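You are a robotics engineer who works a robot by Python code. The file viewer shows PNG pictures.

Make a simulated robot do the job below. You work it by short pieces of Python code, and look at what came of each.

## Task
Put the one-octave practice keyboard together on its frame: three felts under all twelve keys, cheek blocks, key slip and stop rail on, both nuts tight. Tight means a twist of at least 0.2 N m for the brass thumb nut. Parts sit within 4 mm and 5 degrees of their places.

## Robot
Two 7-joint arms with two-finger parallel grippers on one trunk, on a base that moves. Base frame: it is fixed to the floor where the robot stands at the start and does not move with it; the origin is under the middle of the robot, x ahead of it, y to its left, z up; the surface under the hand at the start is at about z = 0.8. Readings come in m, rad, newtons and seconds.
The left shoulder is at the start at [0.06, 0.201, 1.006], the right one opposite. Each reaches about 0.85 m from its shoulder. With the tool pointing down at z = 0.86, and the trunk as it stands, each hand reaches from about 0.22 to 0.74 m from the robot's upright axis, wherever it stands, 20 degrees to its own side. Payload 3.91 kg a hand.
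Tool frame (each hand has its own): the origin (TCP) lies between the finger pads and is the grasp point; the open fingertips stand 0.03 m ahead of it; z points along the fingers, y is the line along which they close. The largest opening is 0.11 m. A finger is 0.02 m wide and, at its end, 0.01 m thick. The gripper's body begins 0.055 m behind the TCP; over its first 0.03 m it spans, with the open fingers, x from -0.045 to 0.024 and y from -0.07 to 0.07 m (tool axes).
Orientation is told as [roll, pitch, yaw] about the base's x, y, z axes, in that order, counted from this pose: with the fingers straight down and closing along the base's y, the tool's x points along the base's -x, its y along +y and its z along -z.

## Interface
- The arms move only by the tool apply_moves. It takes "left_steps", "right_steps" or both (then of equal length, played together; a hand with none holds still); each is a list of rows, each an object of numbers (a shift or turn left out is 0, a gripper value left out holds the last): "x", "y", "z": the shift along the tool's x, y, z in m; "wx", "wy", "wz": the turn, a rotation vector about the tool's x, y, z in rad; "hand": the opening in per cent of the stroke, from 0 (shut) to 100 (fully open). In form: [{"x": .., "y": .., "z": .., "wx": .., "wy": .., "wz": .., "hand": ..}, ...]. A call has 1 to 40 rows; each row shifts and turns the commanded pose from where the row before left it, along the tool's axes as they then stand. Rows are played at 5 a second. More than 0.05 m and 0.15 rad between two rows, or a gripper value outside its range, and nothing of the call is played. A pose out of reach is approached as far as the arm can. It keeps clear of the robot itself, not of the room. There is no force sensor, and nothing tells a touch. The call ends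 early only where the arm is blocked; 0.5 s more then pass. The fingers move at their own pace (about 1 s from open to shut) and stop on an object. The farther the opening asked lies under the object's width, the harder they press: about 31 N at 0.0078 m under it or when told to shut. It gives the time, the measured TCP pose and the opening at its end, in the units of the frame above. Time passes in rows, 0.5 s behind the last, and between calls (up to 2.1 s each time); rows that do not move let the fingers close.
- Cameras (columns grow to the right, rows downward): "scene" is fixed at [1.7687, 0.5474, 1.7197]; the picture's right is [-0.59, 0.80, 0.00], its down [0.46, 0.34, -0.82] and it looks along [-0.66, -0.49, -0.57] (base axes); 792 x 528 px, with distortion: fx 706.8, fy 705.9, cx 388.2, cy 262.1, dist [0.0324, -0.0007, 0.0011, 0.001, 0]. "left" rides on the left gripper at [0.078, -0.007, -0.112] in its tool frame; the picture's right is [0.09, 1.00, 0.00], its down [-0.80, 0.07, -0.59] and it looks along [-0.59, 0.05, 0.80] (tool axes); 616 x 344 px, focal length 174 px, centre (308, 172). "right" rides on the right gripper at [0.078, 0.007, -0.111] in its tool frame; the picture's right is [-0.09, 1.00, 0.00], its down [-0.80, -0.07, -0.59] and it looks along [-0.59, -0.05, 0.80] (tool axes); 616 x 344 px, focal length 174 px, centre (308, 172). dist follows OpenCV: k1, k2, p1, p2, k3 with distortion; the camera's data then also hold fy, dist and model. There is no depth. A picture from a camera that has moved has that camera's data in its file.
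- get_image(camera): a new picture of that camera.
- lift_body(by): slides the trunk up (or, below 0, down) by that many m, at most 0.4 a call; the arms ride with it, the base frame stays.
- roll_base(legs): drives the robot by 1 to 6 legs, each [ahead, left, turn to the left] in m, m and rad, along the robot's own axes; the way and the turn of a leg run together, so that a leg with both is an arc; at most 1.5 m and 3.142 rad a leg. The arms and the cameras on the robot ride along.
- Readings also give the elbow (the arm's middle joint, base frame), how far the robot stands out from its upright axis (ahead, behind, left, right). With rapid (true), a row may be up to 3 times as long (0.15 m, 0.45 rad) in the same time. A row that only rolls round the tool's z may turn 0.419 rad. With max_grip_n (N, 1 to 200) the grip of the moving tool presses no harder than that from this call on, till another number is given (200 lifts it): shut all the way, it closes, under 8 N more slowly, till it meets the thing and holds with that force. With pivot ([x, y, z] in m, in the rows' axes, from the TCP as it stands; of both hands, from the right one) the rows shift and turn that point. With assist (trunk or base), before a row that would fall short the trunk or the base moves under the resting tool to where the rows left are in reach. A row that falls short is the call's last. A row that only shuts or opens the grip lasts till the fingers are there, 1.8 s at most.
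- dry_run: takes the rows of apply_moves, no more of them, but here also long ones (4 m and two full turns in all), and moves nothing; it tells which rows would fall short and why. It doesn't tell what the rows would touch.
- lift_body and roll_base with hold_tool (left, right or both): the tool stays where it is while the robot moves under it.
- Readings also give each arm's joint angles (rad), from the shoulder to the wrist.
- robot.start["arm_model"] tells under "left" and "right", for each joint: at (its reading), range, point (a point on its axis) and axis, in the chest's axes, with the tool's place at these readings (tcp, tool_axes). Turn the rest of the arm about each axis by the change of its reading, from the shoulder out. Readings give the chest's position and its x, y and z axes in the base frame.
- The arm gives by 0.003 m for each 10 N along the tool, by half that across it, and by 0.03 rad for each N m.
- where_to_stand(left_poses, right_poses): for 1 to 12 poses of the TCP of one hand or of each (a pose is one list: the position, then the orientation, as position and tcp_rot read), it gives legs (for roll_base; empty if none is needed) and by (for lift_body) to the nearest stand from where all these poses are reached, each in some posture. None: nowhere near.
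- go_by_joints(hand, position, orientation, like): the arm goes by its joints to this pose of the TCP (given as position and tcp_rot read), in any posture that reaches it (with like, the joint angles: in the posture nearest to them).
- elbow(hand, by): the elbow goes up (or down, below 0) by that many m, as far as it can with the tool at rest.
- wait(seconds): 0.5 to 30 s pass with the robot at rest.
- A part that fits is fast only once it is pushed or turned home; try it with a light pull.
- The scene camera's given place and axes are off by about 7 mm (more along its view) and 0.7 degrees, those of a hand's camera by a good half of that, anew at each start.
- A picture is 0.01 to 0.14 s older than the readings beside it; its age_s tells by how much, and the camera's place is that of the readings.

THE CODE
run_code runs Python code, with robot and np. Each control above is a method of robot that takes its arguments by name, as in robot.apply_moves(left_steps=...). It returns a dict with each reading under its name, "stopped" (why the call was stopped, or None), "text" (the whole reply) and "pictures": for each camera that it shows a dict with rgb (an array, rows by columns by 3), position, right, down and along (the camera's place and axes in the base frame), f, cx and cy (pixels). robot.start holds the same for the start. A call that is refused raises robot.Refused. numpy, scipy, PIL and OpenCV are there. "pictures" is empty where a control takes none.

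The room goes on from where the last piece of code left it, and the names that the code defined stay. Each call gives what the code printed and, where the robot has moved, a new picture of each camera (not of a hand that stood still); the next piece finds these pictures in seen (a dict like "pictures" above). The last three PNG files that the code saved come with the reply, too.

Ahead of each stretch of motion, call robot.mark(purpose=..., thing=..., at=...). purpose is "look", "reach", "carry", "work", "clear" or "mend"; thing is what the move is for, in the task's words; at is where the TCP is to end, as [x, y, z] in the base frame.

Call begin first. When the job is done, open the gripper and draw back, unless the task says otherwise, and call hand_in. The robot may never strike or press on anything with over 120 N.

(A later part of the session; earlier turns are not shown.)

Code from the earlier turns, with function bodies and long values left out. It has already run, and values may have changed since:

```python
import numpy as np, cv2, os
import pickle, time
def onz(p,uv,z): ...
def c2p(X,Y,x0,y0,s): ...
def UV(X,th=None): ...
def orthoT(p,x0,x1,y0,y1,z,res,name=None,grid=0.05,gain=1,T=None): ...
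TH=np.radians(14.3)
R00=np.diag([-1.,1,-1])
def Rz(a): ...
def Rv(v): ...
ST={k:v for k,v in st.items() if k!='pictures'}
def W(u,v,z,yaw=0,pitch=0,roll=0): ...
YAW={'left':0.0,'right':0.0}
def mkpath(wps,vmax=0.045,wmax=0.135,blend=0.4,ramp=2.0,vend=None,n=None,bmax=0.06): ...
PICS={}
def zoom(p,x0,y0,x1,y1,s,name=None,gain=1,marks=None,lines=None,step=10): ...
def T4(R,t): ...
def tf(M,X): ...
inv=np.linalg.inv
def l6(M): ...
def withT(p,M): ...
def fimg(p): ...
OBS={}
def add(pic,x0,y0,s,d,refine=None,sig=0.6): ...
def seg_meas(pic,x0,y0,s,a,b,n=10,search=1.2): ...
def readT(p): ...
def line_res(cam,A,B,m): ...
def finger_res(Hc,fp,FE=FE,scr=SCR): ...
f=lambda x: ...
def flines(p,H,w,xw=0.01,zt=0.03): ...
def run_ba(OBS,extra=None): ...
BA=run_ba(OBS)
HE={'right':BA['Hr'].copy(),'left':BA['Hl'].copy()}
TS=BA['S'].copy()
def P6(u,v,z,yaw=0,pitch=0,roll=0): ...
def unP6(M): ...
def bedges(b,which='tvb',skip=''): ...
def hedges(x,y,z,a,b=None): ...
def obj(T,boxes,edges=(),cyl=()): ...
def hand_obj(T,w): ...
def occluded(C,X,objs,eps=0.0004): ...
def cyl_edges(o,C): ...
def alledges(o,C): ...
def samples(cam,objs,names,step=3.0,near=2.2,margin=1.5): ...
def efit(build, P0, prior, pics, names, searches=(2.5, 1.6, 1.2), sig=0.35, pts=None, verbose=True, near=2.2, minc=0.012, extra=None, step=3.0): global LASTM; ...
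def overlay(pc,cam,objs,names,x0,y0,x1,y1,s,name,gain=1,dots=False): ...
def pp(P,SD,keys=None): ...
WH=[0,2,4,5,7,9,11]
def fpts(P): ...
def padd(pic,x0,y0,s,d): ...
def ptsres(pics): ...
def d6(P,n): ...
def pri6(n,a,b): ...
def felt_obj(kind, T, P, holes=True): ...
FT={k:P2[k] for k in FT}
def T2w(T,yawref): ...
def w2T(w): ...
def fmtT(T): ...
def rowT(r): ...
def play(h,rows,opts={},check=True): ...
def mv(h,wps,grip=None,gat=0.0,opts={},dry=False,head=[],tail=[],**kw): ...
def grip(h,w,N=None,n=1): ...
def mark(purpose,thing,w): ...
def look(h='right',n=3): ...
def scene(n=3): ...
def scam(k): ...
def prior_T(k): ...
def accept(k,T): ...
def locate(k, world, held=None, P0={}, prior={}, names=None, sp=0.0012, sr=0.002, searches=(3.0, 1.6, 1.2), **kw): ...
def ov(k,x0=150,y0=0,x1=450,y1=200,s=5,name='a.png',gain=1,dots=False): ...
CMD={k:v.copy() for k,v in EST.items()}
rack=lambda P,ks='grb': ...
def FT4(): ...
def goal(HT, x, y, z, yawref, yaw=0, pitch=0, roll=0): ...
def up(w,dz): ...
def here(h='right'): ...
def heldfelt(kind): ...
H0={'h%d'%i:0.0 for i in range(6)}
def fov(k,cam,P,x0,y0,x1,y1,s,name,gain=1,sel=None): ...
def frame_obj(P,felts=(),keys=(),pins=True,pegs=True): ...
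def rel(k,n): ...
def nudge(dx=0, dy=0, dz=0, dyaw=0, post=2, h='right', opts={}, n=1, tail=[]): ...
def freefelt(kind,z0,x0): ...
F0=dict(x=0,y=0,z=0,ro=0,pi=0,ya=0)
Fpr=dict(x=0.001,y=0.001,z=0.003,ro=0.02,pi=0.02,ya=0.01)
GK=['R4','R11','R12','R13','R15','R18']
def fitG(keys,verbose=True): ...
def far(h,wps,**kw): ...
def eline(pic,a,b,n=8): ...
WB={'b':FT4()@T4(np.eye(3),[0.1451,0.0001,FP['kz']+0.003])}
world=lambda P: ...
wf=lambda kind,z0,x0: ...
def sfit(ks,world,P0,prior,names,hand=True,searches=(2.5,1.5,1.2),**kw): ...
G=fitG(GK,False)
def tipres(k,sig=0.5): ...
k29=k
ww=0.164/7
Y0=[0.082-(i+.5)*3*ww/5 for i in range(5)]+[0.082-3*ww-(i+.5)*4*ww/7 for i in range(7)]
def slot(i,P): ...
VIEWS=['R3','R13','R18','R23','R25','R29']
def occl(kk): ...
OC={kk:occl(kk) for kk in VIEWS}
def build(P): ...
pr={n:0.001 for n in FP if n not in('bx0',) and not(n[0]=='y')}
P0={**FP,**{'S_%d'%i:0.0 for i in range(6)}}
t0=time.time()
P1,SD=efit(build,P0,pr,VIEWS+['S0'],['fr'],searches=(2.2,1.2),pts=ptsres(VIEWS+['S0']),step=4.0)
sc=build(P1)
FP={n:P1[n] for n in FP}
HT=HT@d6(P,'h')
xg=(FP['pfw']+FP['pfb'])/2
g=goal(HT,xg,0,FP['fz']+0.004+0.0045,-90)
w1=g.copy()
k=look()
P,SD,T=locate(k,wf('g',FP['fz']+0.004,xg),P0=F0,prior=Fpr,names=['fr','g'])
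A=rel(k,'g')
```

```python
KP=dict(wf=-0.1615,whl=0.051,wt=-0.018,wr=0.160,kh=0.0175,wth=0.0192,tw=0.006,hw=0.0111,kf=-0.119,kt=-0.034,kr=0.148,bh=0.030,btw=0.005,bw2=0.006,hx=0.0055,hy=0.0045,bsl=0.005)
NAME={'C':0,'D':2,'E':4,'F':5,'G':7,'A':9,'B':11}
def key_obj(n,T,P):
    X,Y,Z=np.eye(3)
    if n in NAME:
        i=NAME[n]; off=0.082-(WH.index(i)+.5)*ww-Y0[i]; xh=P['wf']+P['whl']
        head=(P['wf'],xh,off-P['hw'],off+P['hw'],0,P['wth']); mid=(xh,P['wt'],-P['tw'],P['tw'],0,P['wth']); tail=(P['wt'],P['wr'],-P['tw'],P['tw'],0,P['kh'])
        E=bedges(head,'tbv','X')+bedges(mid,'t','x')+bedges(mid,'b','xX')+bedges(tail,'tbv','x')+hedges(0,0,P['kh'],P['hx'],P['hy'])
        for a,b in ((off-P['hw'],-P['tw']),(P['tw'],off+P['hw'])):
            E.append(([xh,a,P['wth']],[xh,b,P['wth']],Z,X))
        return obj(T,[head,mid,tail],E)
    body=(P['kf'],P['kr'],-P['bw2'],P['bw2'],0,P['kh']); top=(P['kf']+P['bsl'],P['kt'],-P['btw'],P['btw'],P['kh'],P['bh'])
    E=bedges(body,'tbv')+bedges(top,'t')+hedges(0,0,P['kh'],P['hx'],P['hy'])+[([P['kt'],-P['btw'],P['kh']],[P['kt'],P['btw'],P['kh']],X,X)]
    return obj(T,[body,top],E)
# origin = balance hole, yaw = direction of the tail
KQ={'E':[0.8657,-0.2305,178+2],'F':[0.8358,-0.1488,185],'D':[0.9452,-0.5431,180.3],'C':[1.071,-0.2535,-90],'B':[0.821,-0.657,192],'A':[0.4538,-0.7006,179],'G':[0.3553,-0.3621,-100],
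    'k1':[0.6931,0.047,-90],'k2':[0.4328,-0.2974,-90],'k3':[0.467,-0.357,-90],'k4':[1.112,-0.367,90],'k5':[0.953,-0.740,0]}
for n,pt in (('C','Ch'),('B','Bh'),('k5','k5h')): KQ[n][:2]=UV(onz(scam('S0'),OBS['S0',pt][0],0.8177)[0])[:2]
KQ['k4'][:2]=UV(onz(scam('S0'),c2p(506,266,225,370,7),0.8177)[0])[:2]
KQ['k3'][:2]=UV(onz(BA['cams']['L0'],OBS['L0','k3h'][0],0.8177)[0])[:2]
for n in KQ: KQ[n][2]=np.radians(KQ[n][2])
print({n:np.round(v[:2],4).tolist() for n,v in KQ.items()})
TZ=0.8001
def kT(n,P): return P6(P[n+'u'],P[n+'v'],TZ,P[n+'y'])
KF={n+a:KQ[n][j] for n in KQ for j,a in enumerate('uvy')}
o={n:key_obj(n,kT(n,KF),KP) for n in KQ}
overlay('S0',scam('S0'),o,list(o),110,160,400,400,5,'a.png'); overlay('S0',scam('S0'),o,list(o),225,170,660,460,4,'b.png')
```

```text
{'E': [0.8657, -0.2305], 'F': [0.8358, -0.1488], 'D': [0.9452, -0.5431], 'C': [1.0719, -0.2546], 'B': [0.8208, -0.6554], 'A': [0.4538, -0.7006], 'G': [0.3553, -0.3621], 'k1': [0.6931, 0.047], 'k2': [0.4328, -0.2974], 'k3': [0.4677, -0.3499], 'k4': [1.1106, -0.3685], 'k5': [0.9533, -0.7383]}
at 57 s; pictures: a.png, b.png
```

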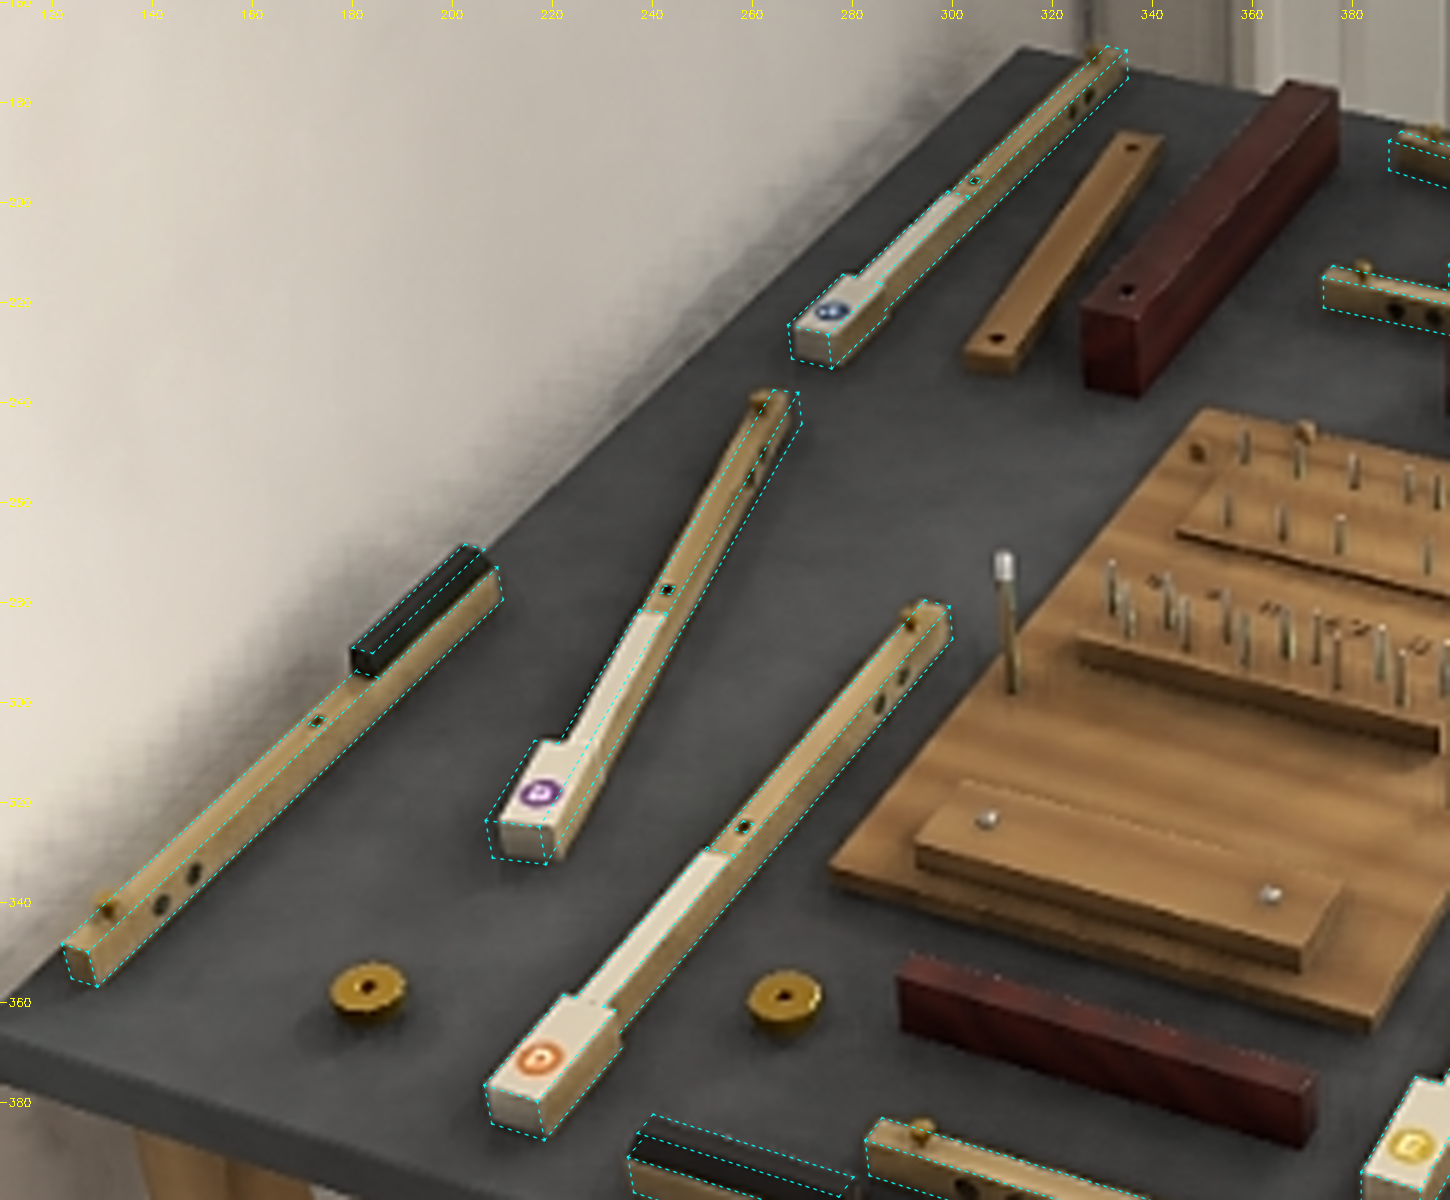

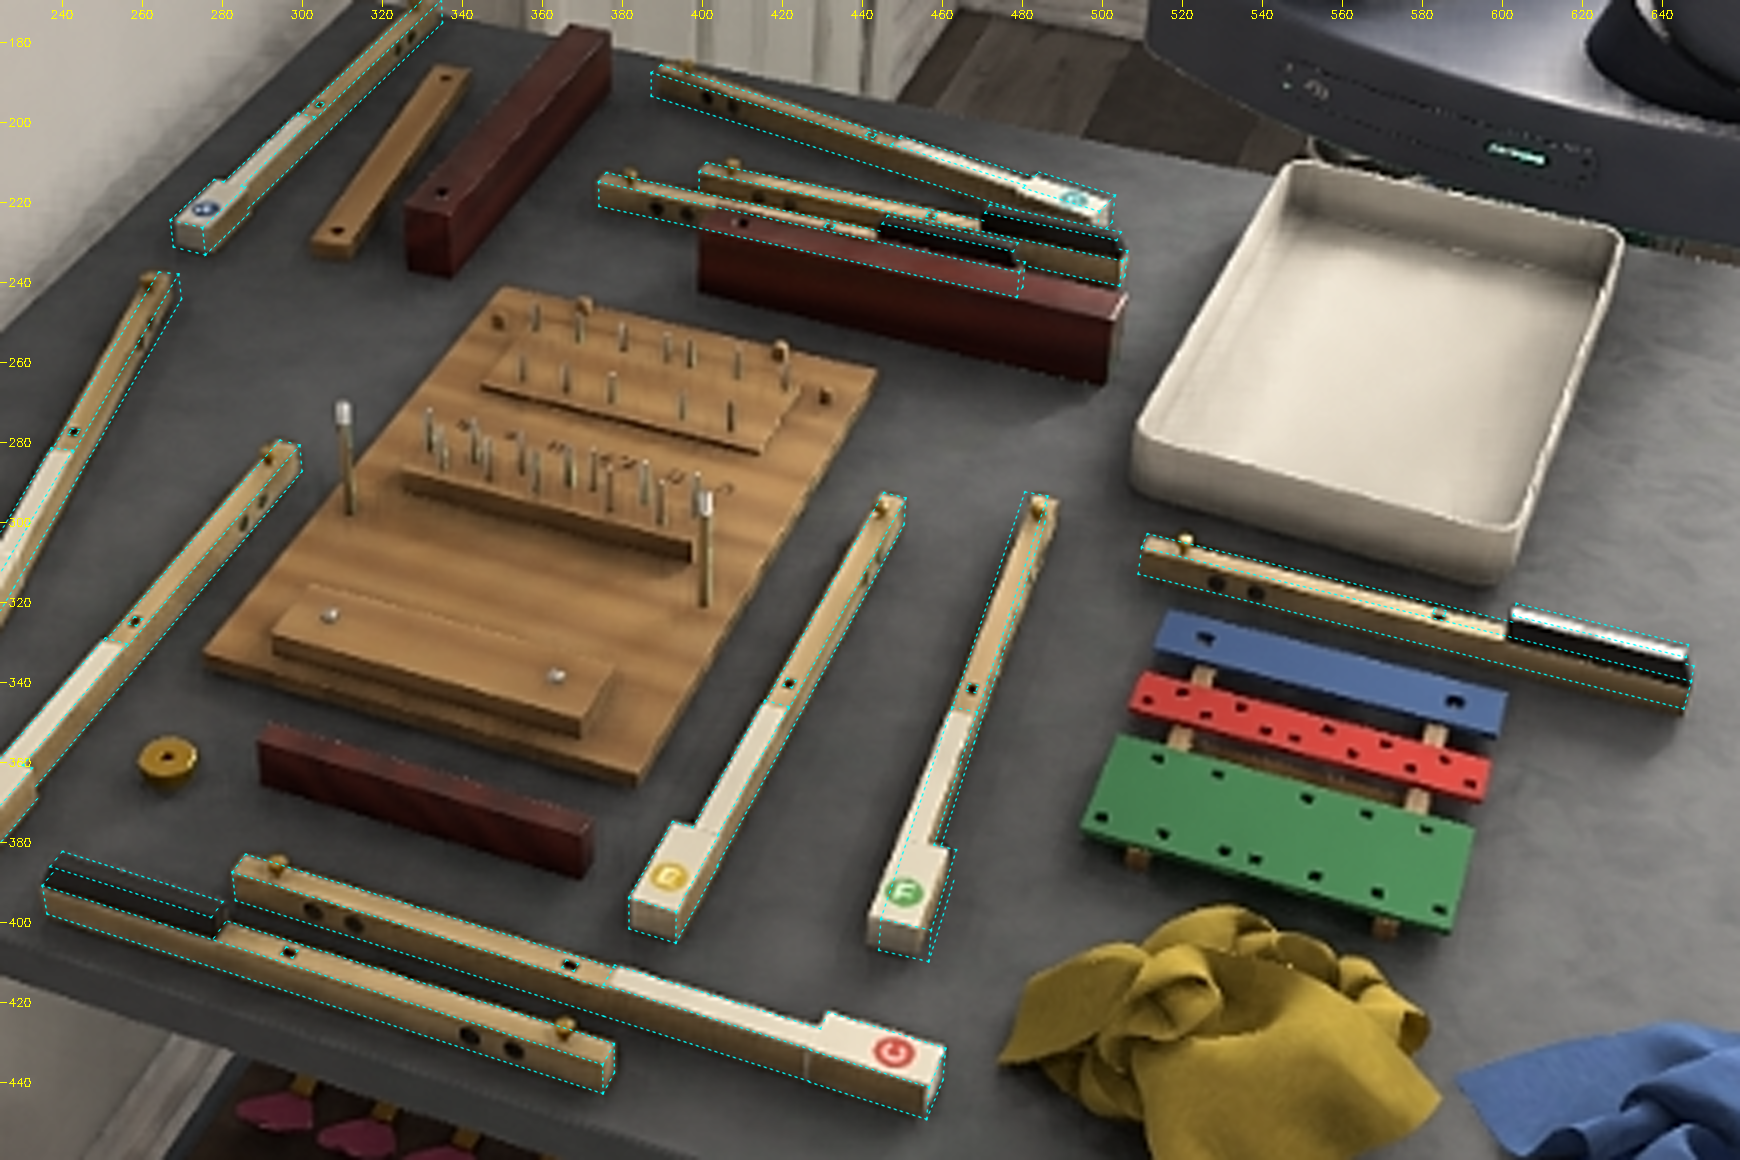

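```python
KP.update(cf=-0.226,cr=0.02,cw=0.0145,ch=0.045,chs=0.008,sl=0.081,sw=0.0065,sh=0.026,rl=0.113,rw2=0.011,rh=0.011,rhs=0.008)
def part_obj(n,T,P):
    if n[:2]=='ch':
        b=(P['cf'],P['cr'],-P['cw'],P['cw'],0,P['ch']); return obj(T,[b],bedges(b,'tbv')+hedges(0,0,P['ch'],P['chs']))
    if n=='slip':
        b=(-P['sw'],P['sw'],-P['sl'],P['sl'],0,P['sh']); return obj(T,[b],bedges(b,'tbv'))
    if n=='rail':
        b=(-P['rw2'],P['rw2'],-P['rl'],P['rl'],0,P['rh']); return obj(T,[b],bedges(b,'tbv')+hedges(0,FP['sy'],P['rh'],P['rhs'])+hedges(0,-FP['sy'],P['rh'],P['rhs']))
    return key_obj(n,T,P)
s1=UV(onz(scam('S0'),c2p(837,271,100,160,4),0.811)[0]); s2=UV(BA['X']['sr2']); print(s1,s2,np.linalg.norm(s1-s2))
KF.update(ch1u=0.526,ch1v=-0.3835,ch1y=-np.pi/2,ch2u=0.5626,ch2v=-0.5603,ch2y=0.0,slipu=1.006,slipv=-0.355,slipy=0.0,railu=(s1[0]+s2[0])/2,railv=(s1[1]+s2[1])/2,raily=np.arctan2(s1[1]-s2[1],s1[0]-s2[0])+np.pi/2)
KF['By']=np.radians(193.5); KF['Fy']=np.radians(183.3); KF['Ay']=np.radians(180)
PARTS=list(KQ)+['ch1','ch2','slip','rail']
for kk in ('R4',): PICS[kk]['w']=0.0441
VW={'S0':PARTS,'R3':['E','F','D','C','k4','slip','ch1'],'R13':['C','k4','slip'],'R18':['C','k4','slip'],'R11':['k1'],'R20':['k1'],'R4':['k1'],'R29':['ch1','k3','k2','G'],'R25':['ch1','slip']}
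def build(P):
    o={n:part_obj(n,kT(n,P),P) for n in PARTS}; o['fr']=frame_obj(FP,pins=False); out={'S0':(scam('S0'),o)}
    for kk in VW:
        if kk!='S0': T=PICS[kk]['T']; out[kk]=(withT(PICS[kk],T@HE['right']),{**o,'hand':hand_obj(T,PICS[kk]['w'])})
    return out
sc=build({**KP,**KF})
overlay('S0',*sc['S0'],['ch1','ch2','slip','rail'],280,160,520,400,5,'a.png')
overlay('R13',*sc['R13'],PARTS,360,0,600,210,6,'b.png',1.3)
```

```text
[ 0.57677332 -0.62445962  0.811     ] [ 0.38105882 -0.646922    0.81146942] 0.19699986126340444
at 57 s; pictures: a.png, b.png
```

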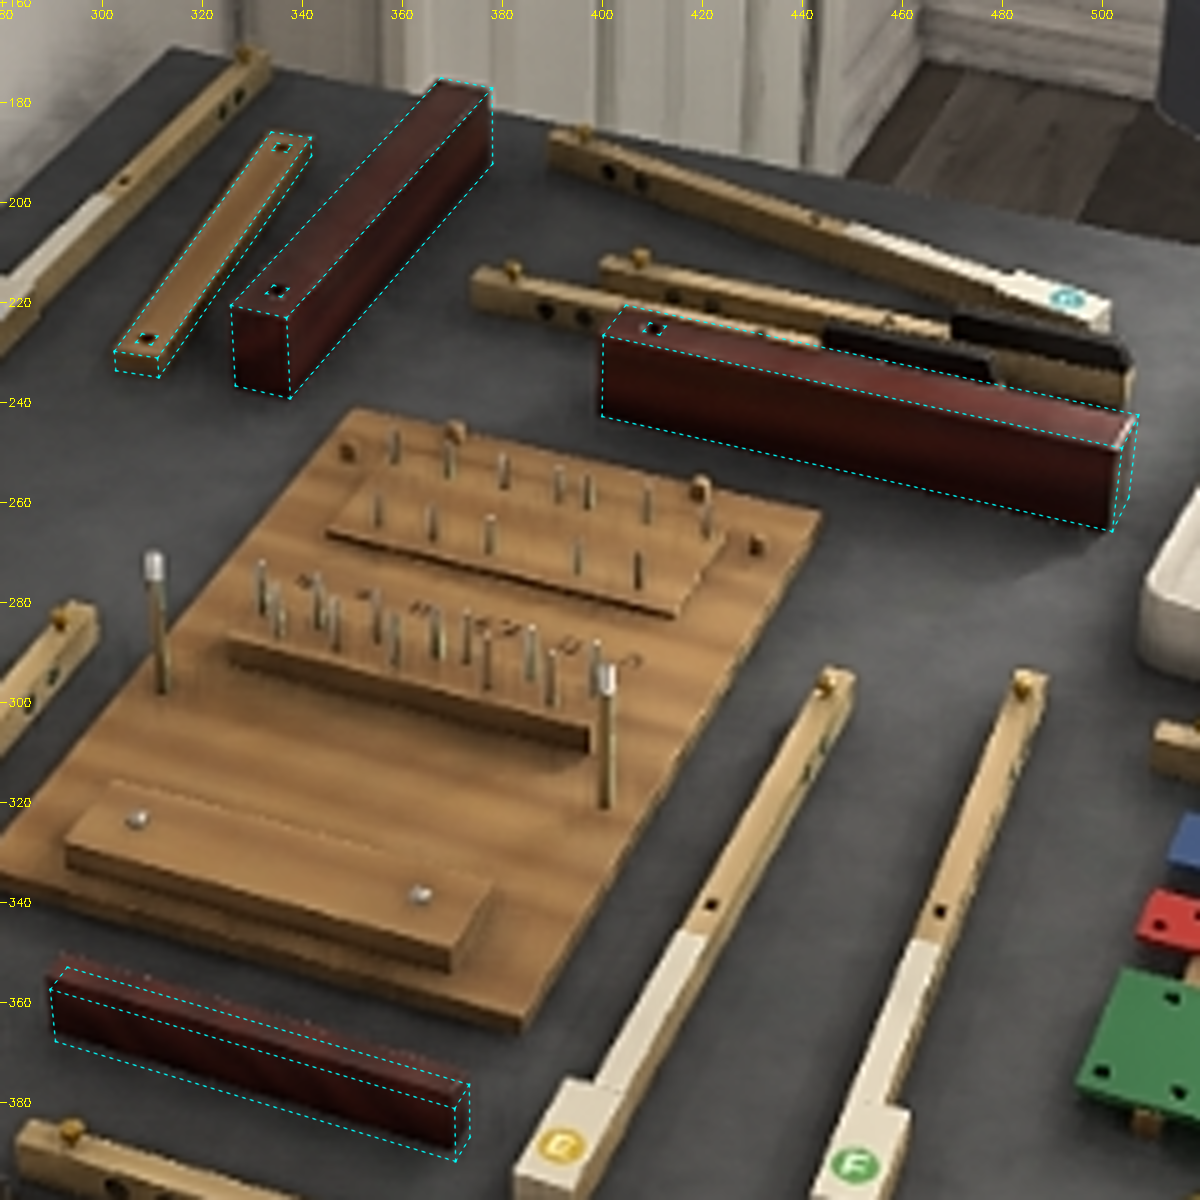

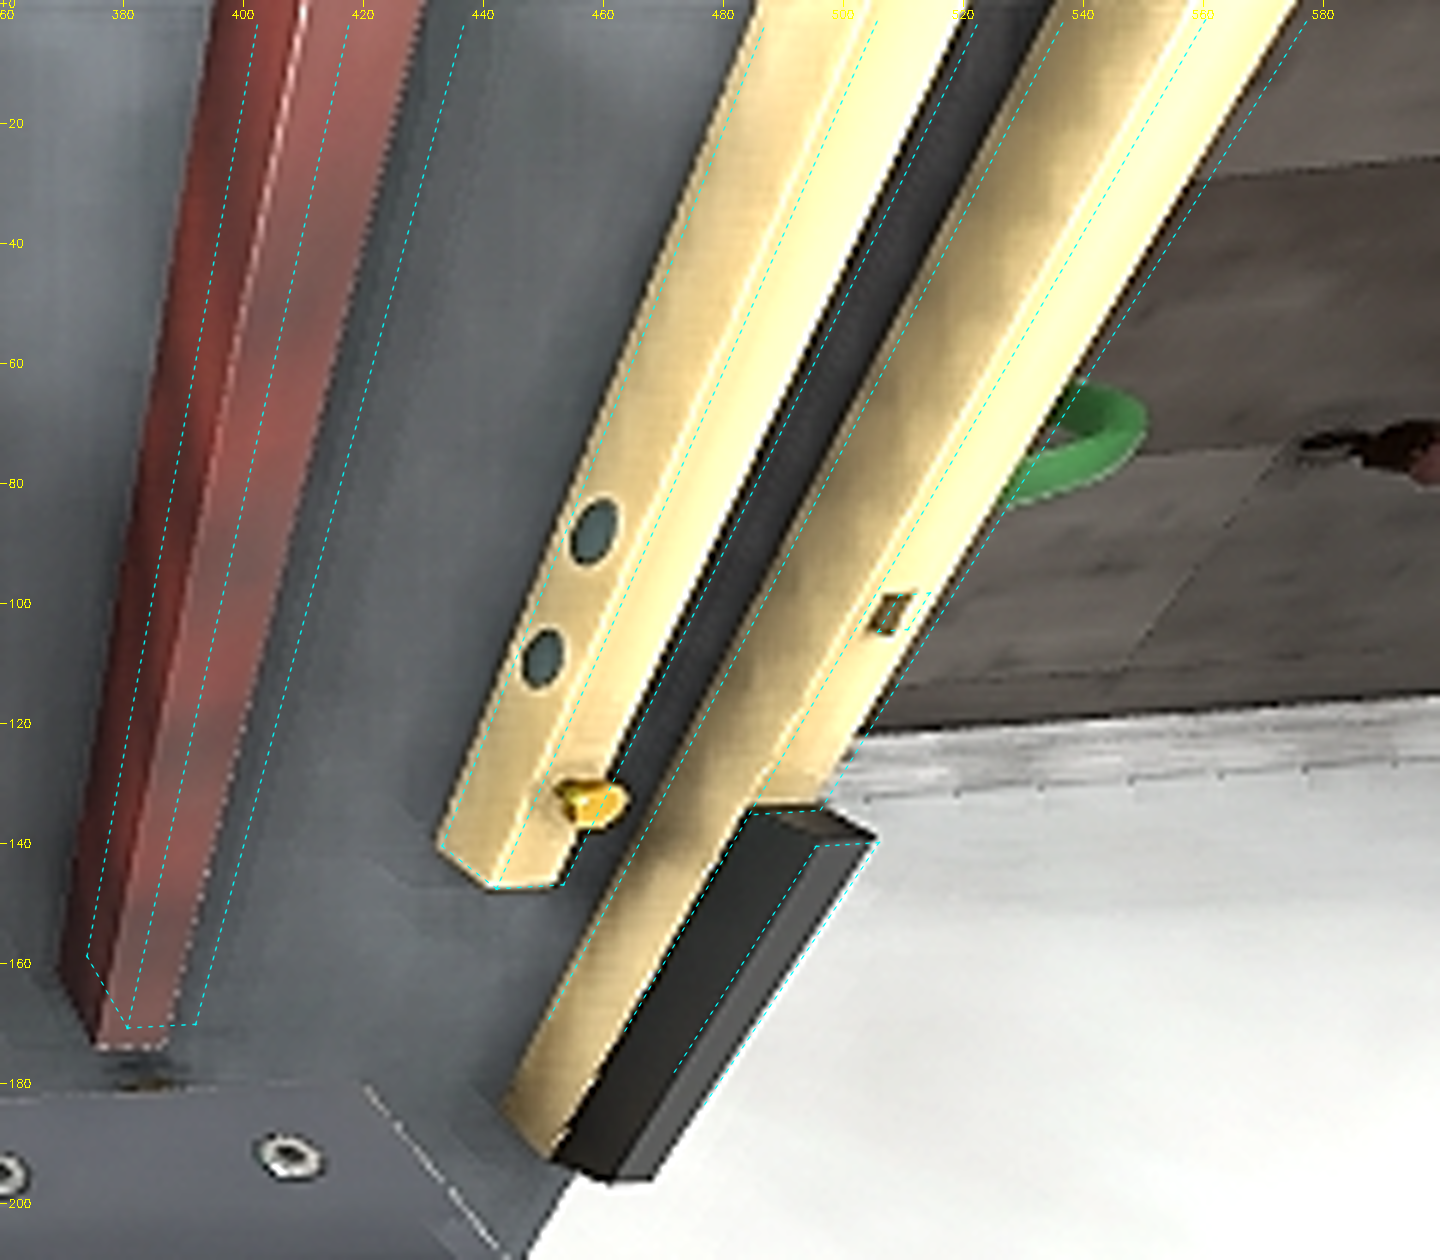

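```python
TS=TS@d6(P1,'S_'); TZ=FP['tz']
KF.update(slipu=1.0,slipv=-0.359); KF['Cu']-=0.001; KF['k4u']-=0.002; KP.update(btw=0.0057,bh=0.0305,cf=-0.224)
def gfit(group,dims,views,searches=(3,1.6,1.2),sp=0.003):
    global KF,KP
    stat={n:part_obj(n,kT(n,KF),KP) for n in PARTS if n not in group}; stat['fr']=frame_obj(FP,pins=False)
    def build(P):
        o={**stat,**{n:part_obj(n,kT(n,P),P) for n in group}}; out={}
        for kk in views:
            if kk[0]=='S': out[kk]=(scam(kk),o)
            else: T=PICS[kk]['T']@d6(P,kk+'_'); out[kk]=(withT(PICS[kk],T@HE['right']),{**o,'hand':hand_obj(T,PICS[kk]['w'])})
        return out
    pr={n+a:(sp if a!='y' else 0.02) for n in group for a in 'uvy'}; pr.update({d:0.0015 for d in dims})
    for kk in views:
        if kk[0]!='S': pr.update(pri6(kk+'_',0.0003,0.001))
    P0={**KP,**KF,**{n:0.0 for n in pr if '_' in n}}
    P,SD=efit(build,P0,pr,list(views),{kk:[n for n in group if n in VW.get(kk,group)] for kk in views},searches=searches,step=4.0)
    pp(P,SD,[n for n in pr if '_' not in n])
    KF={n:P[n] for n in KF}; KP={n:P[n] for n in KP}
    return build(P)
t0=time.time()
sc=gfit(['E','F','D','C','B'],['wf','whl','wt','wr','kh','wth','tw','hw','hx','hy'],['S0','R3','R13'])
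sc=gfit(['k1','k4','k5'],['kf','kt','kr','bh','btw','bw2','bsl'],['S0','R3','R13','R11','R20','R4'])
overlay('R20',*sc['R20'],['k1'],380,0,500,200,6,'a.png')
sc=gfit(['slip'],['sl','sw','sh'],['S0','R3','R13','R25'])
sc=gfit(['ch1','ch2','rail'],['cf','cr','cw','ch','chs','rl','rw2','rh'],['S0','R3','R29','R25'])
sc=gfit(['A','G','k2','k3'],[],['S0','R29'])
print(time.time()-t0)
```

```text
S0/B n86 0.21px S0/F n41 0.19px S0/E n97 0.18px S0/C n133 0.24px S0/D n101 0.21px R3/D n91 0.17px R3/F n66 0.30px R3/E n16 0.13px R3/C n61 0.17px R13/C n121 0.22px
Eu 865.8±0.6  Ev -231.7±0.1  Ey 3147.0±1.1  Fu 835.8±0.6  Fv -149.9±0.2  Fy 3196.5±1.4  Du 945.6±0.5  Dv -544.7±0.1  Dy 3152.6±1.0  Cu 1071.4±0.1  Cv -256.0±0.5  Cy -1569.3±1.1  Bu 820.2±0.6  Bv -657.3±0.2  By 3384.8±1.5  wf -160.3±0.5  whl 50.4±0.4  wt -20.0±0.5  wr 159.8±0.6  kh 16.3±0.2  wth 18.0±0.2  tw 6.2±0.0  hw 11.3±0.1  hx 6.3±0.9  hy 4.5±1.5
S0/k1 n116 0.38px S0/k4 n117 0.23px S0/k5 n96 0.25px R3/k4 n108 0.33px R13/k4 n168 0.42px R11/k1 n123 0.34px R20/k1 n134 0.35px R4/k1 n88 0.28px
k1u 696.5±0.2  k1v 46.6±0.4  k1y -1588.5±1.4  k4u 1110.7±0.2  k4v -369.5±0.4  k4y 1579.2±1.5  k5u 954.4±0.5  k5v -740.4±0.2  k5y 6.8±2.4  kf -119.0±0.4  kt -32.6±0.3  kr 146.9±0.5  bh 30.5±0.1  btw 4.1±0.1  bw2 6.1±0.0  bsl 5.4±0.7
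S0/slip n69 0.54px R3/slip n68 0.25px R13/slip n133 0.23px R25/slip n126 0.36px
slipu 1000.7±0.2  slipv -359.8±0.3  slipy 4.5±1.8  sl 81.5±0.2  sw 7.0±0.1  sh 26.8±0.2
S0/ch2 n64 0.26px S0/ch1 n88 0.38px S0/rail n33 0.23px R3/ch1 n74 0.34px R29/ch1 n160 0.46px R25/ch1 n96 0.37px
ch1u 526.5±0.3  ch1v -385.6±0.3  ch1y -1579.6±1.9  ch2u 563.9±0.6  ch2v -560.9±0.4  ch2y 5.8±2.8  railu 478.8±1.6  railv -637.0±0.9  raily 1687.6±4.7  cf -225.2±0.4  cr 21.5±0.2  cw 14.5±0.1  ch 44.6±0.2  chs 7.3±0.3  rl 112.6±0.7  rw2 11.8±0.3  rh 10.7±1.0
S0/A n64 0.15px S0/k2 n41 0.22px S0/G n75 0.30px S0/k3 n31 0.34px R29/k2 n126 0.44px R29/k3 n129 0.37px R29/G n112 0.54px
Au 453.0±0.6  Av -702.3±0.2  Ay 3141.3±2.2  Gu 355.4±0.3  Gv -363.0±0.5  Gy -1795.0±2.4  k2u 432.4±0.3  k2v -299.6±0.4  k2y -1565.5±2.7  k3u 467.7±0.2  k3v -352.8±0.3  k3y -1568.8±2.3
21.814388036727905
at 57 s; pictures: a.png
```

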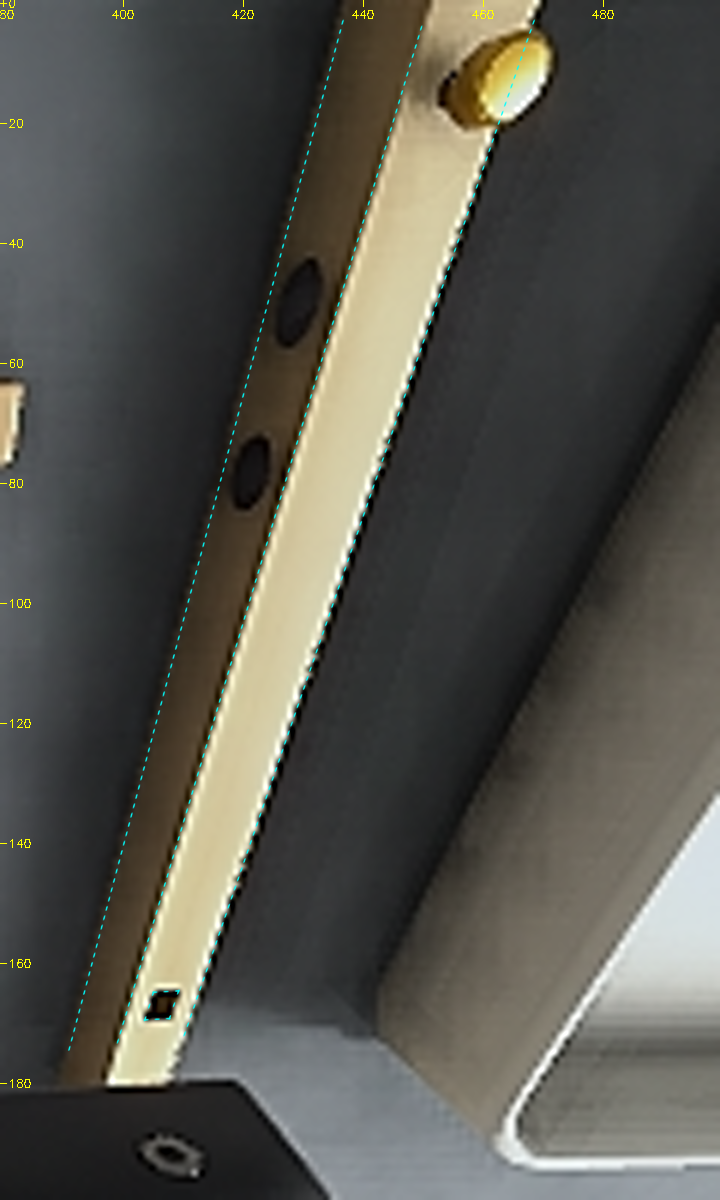

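```python
src6=r'''
WALL=-0.786
PLACED={}
def corners(o): return np.vstack([tf(o['T'],[[x,y,z] for x in np.linspace(b[0],b[1],9) for y in np.linspace(b[2],b[3],3 if b[3]-b[2]<0.1 else 9) for z in b[4:6]]) for b in o['boxes']])
def clearance(h,wps,HT=None,part=None,w=0.03,start=None,**kw):
    Q,_=mkpath([T2w(G@CMD[h],YAW[h]) if start is None else start]+list(wps),**{**kw,'vmax':0.01,'wmax':0.03})
    C=T4(np.array(ST['chest axes']).T,ST['chest position']); Ci=inv(C); Fi=inv(FT4()); m=dict(wall=9,chest=9,stud=9)
    hp=corners(hand_obj(np.eye(4),w)); hp=np.vstack([hp,[[0.1,y,z] for y in(-0.025,0.03) for z in(-0.14,-0.1)]])
    if HT is not None: hp=np.vstack([hp,corners(part_obj(part,HT,KP))])
    for q in Q:
        X=tf(w2T(q),hp); m['wall']=min(m['wall'],UV(X)[:,1].min()-WALL)
        c=tf(Ci,X); d=np.stack([c[:,0]-(0.19-0.04*(c[:,1]/0.22)**2).clip(0.15),np.abs(c[:,1])-0.225,-0.23-c[:,2]],1); m['chest']=min(m['chest'],np.where(d.max(1)>0,np.linalg.norm(d.clip(0),axis=1),d.max(1)).min())
        f=tf(Fi,X); dd=np.hypot(np.hypot(f[:,0]-FP['sx'],np.abs(f[:,1])-FP['sy']),(f[:,2]-FP['sz']).clip(0))-0.003; m['stud']=min(m['stud'],dd.min())
    print('clear',{a:round(float(b),3) for a,b in m.items()}); return m
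def graspT(n,gx,side,ztip,lean=0,pitch=0,gy=0,rot=None):
    # lean: degrees about the part's long axis, through the finger tips
    R=Rv([np.radians(lean),0,0])@Rv([0,np.radians(pitch),0])@Rz((0 if side>0 else np.pi) if rot is None else rot)@R00
    return kT(n,KF)@T4(R,[gx,gy,ztip])@T4(np.eye(3),[0,0,-0.03])
def back(w,d): T=w2T(w)@T4(np.eye(3),[0,0,-d]); return T2w(T,w[5])
def world(P=None,skip=()):
    o={'fr':frame_obj(FP,keys=[v for v in SLOTOF.values()],pegs=False)}
    o.update({n:felt_obj(n,M,{**FP,**FT},holes=(n!='r' or not SLOTOF)) for n,M in WB.items()})
    o.update({n:part_obj(n,M,KP) for n,M in PLACED.items() if n not in skip}); o.update({n:part_obj(n,kT(n,KF),KP) for n in ONTABLE if n not in skip})
    return o
def after_grip(n,free=False):
    k=look(); pr=dict(u=0.002,v=0.002,y=0.01,z=0.0003); P0=dict(u=KF[n+'u'],v=KF[n+'v'],y=KF[n+'y'],z=TZ)
    P,SD,T=locate(k,lambda P:world(skip=[n]),held=lambda P,T:{n:part_obj(n,P6(P['u'],P['v'],P['z'],P['y']),KP)},P0=P0,prior=pr,searches=(4,2,1.2),names=[n,'fr']+[m for m in ONTABLE if m!=n])
    accept(k,T); H=inv(T)@PICS[k]['sc'][1][n]['T']; print('in hand: xyz',np.round(H[:3,3]*1000,1),'x axis',np.round(H[:3,0]*1000,1),'y axis',np.round(H[:3,1]*1000,1)); return k,H
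def heldpart(n): return lambda P,T:{n:part_obj(n,T@HT@d6(P,'h'),KP)}
def hover_fit(n,hp=(0.0005,0.0003,0.0005,0.003,0.005,0.004),sp=0.0015,searches=(3.5,2,1.2),k=None,names=None):
    k=k or look()
    P,SD,T=locate(k,lambda P:world(skip=[n]),held=heldpart(n),P0=H0,prior={'h%d'%i:(0.0,hp[i]) for i in range(6)},names=names or ['fr','r','b','g',n]+list(PLACED),sp=sp,searches=searches)
    pp(P,SD); accept(k,T); A=rel(k,n); return k,P,A
def keypins(i): w=i in WH; return (FP['pbw'] if w else FP['pbb']),slot(i,FP)
'''
SLOTOF={}; ONTABLE=list(PARTS); exec(src6)
G=fitG([kk for kk in GK if kk!='R4'],False)
n='E'; tg=T2w(graspT(n,-0.045,-1,0.004),TH); print(fmtT(w2T(tg)))
wps=[up(here(),0.085),W(0.80,-0.30,0.935,-35),up(tg,0.07),tg]; clearance('right',wps,w=0.076)
mark('reach','E key',tg)
far('right',wps,grip=0.032,gat=1.0,tail=[dict(hand=0.0)],opts={'max_grip_n':30})
k,HT=after_grip(n); ov(k,150,0,450,200,4)
```

```text
(0.9108 -0.2315 0.8343) r0.00 p0.00 y0.31
clear {'wall': 0.345, 'chest': 0.117, 'stud': 0.013}
right t=62.0 uvz=(0.9111 -0.2294 0.8325) roll 0.11 pitch 0.11 yaw 0.43 grip 0.0115 elbow [ 0.716 -0.265  1.281] q [ 0.5   0.89 -0.41  1.38  0.09  0.68  0.17]
R32/F n190 0.45px R32/E n151 0.31px R32/B n9 0.76px R32/k5 n22 0.41px R32/fr n381 0.44px R32/D n111 0.63px
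R32 vis (0.9105 -0.2303 0.8331) r0.10 p0.10 y0.25 | read-vis [-0.5  0.   1.  -0.5  0.2 -1.5] pred-vis [-0.2 -1.2 -1.2  1.8 -1.8 -0.9]
in hand: xyz [44.5 -0.2 33. ] x axis [1000.    -3.7    1.8] y axis [   -3.7 -1000.     -1.8]
at 62 s; pictures: scene, right, a.png
```

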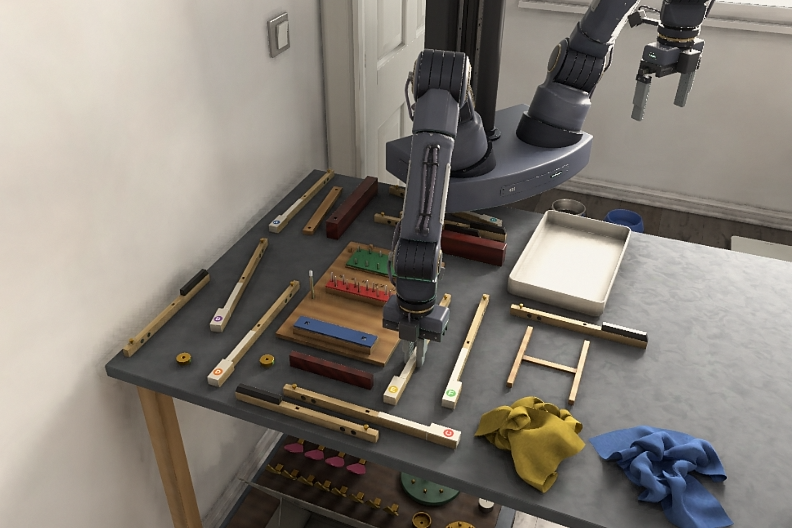

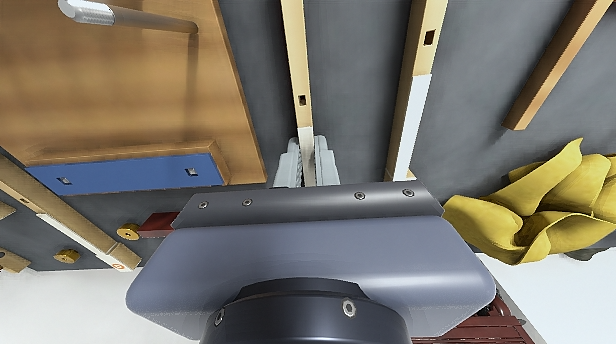

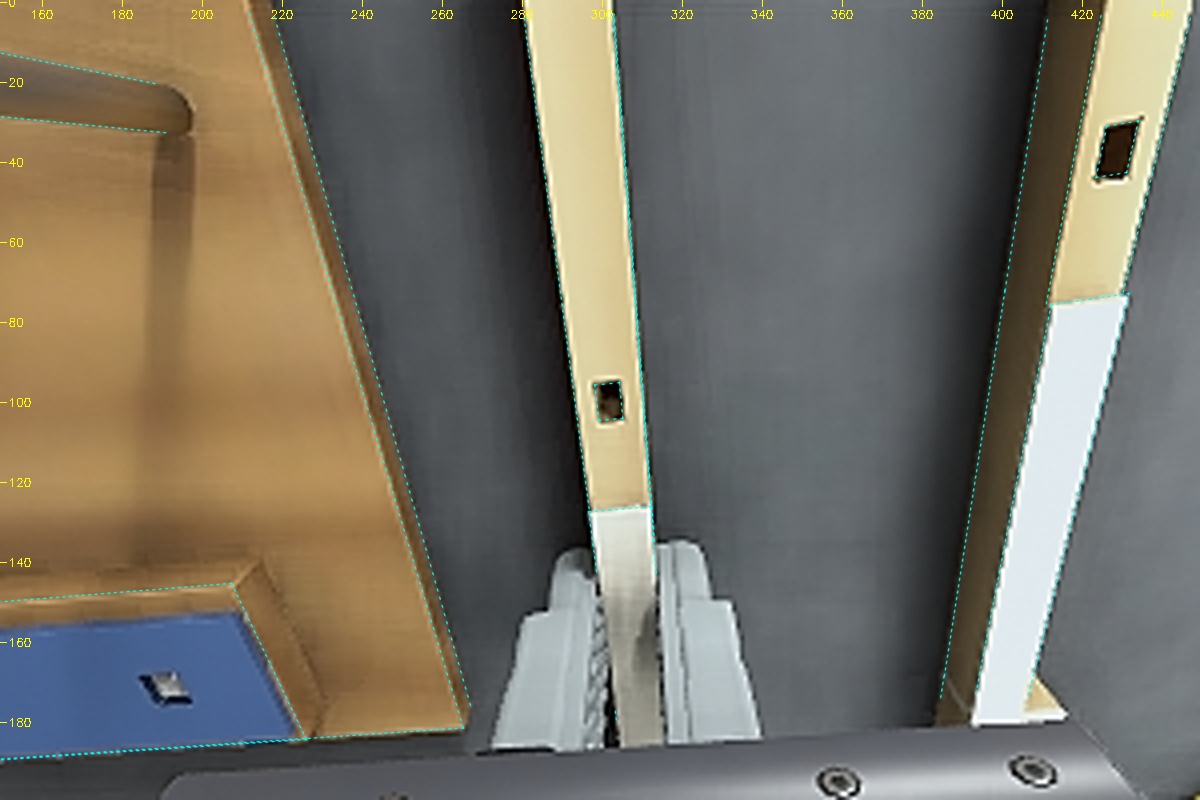

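```python
PICS[k]['w']=ST['right_grip_width']
cam,o=PICS[k]['sc']
P,SD=efit(lambda P:{k:(cam,{'E':key_obj('E',o['E']['T']@d6(P,'a'),P),'F':key_obj('F',o['F']['T']@d6(P,'b'),P),'hand':o['hand']})},{**KP,**{a+str(i):0.0 for a in 'ab' for i in range(6)}},{**{d:0.001 for d in('hx','hy','tw','wt','wth')},'a0':0.001,'a1':0.001,'a5':0.005,'b0':0.001,'b1':0.001,'b5':0.005},[k],['E','F']); pp(P,SD)
KP.update(hx=P['hx'],hy=P['hy'])
ONTABLE.remove('E')
x,y=keypins(4); g=goal(HT,x,y,FP['pbz']+0.005,-180); print(fmtT(w2T(g)))
wps=[up(here(),0.085),W(0.82,-0.30,0.945,-75),up(g,0.05),g]; clearance('right',wps,HT,'E',0.012)
far('right',wps,post=2,dry=True)
```

```text
R32/F n191 0.34px R32/E n154 0.18px
hx 7.1±0.1  hy 5.1±0.1  tw 6.0±0.0  wt -19.8±0.1  wth 18.6±0.2  a0 0.0±0.1  a1 -0.1±0.0  a5 0.8±1.6  b0 -0.2±0.1  b1 -0.0±0.1  b5 -3.8±1.6
(0.7267 -0.3745 0.8891) r0.10 p0.10 y-179.92
clear {'wall': 0.339, 'chest': 0.131, 'stud': 0.026}
30 every row is in reach
at 62 s; pictures: scene
```

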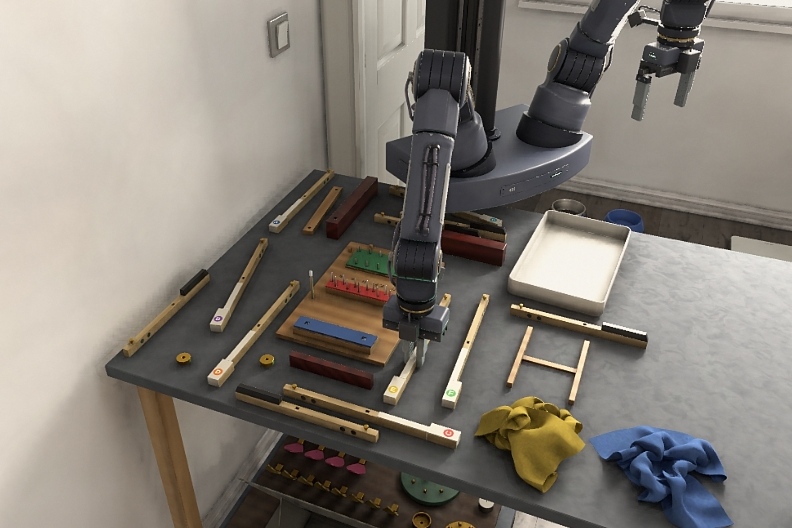

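```python
KP.update(tw=0.006,wt=-0.0198,wth=0.0183,kh=0.0164)
mark('carry','E key',up(g,-0.028))
far('right',wps,post=2)
k,P,A=hover_fit('E',sp=0.002,searches=(4.5,2,1.2)); GK.append(k); print(keypins(4)); ov(k,140,0,480,200,5)
ks=scene(); zoom(PICS[ks],290,220,450,350,8,'b.png')
```

```text
right t=68.3 uvz=(0.7262 -0.3754 0.8891) roll -0.11 pitch 0.06 yaw -179.94 grip 0.0115 elbow [ 0.64  -0.268  1.378] q [ 0.19  0.59 -1.07  2.19  0.91  0.45  2.23]
R33/fr n263 0.35px R33/g n47 0.37px R33/E n151 0.30px R33/r n133 0.43px
h0 -0.3±0.2  h1 0.2±0.1  h2 0.2±0.4  h3 0.8±2.8  h4 0.4±4.8  h5 0.2±1.6  c0 0.9±0.1  c1 0.5±0.1  c2 0.1±0.1  c3 -0.6±1.2  c4 0.0±1.4  c5 0.4±0.5
R33 vis (0.7271 -0.3753 0.8889) r0.01 p0.09 y-179.96 | read-vis [-1.3 -0.1 -0.1  2.7 -0.4 -0.1] pred-vis [-0.4 -0.8 -0.2 -1.5  0.3 -0.8]
E in frame: xyz mm [ 2.8  18.14 55.8 ] rpy mrad [ 2.4  0.7 -0.6]
(np.float64(0.0026717943429003027), 0.01874285714285713)
at 68 s; pictures: scene, right, a.png, b.png
```

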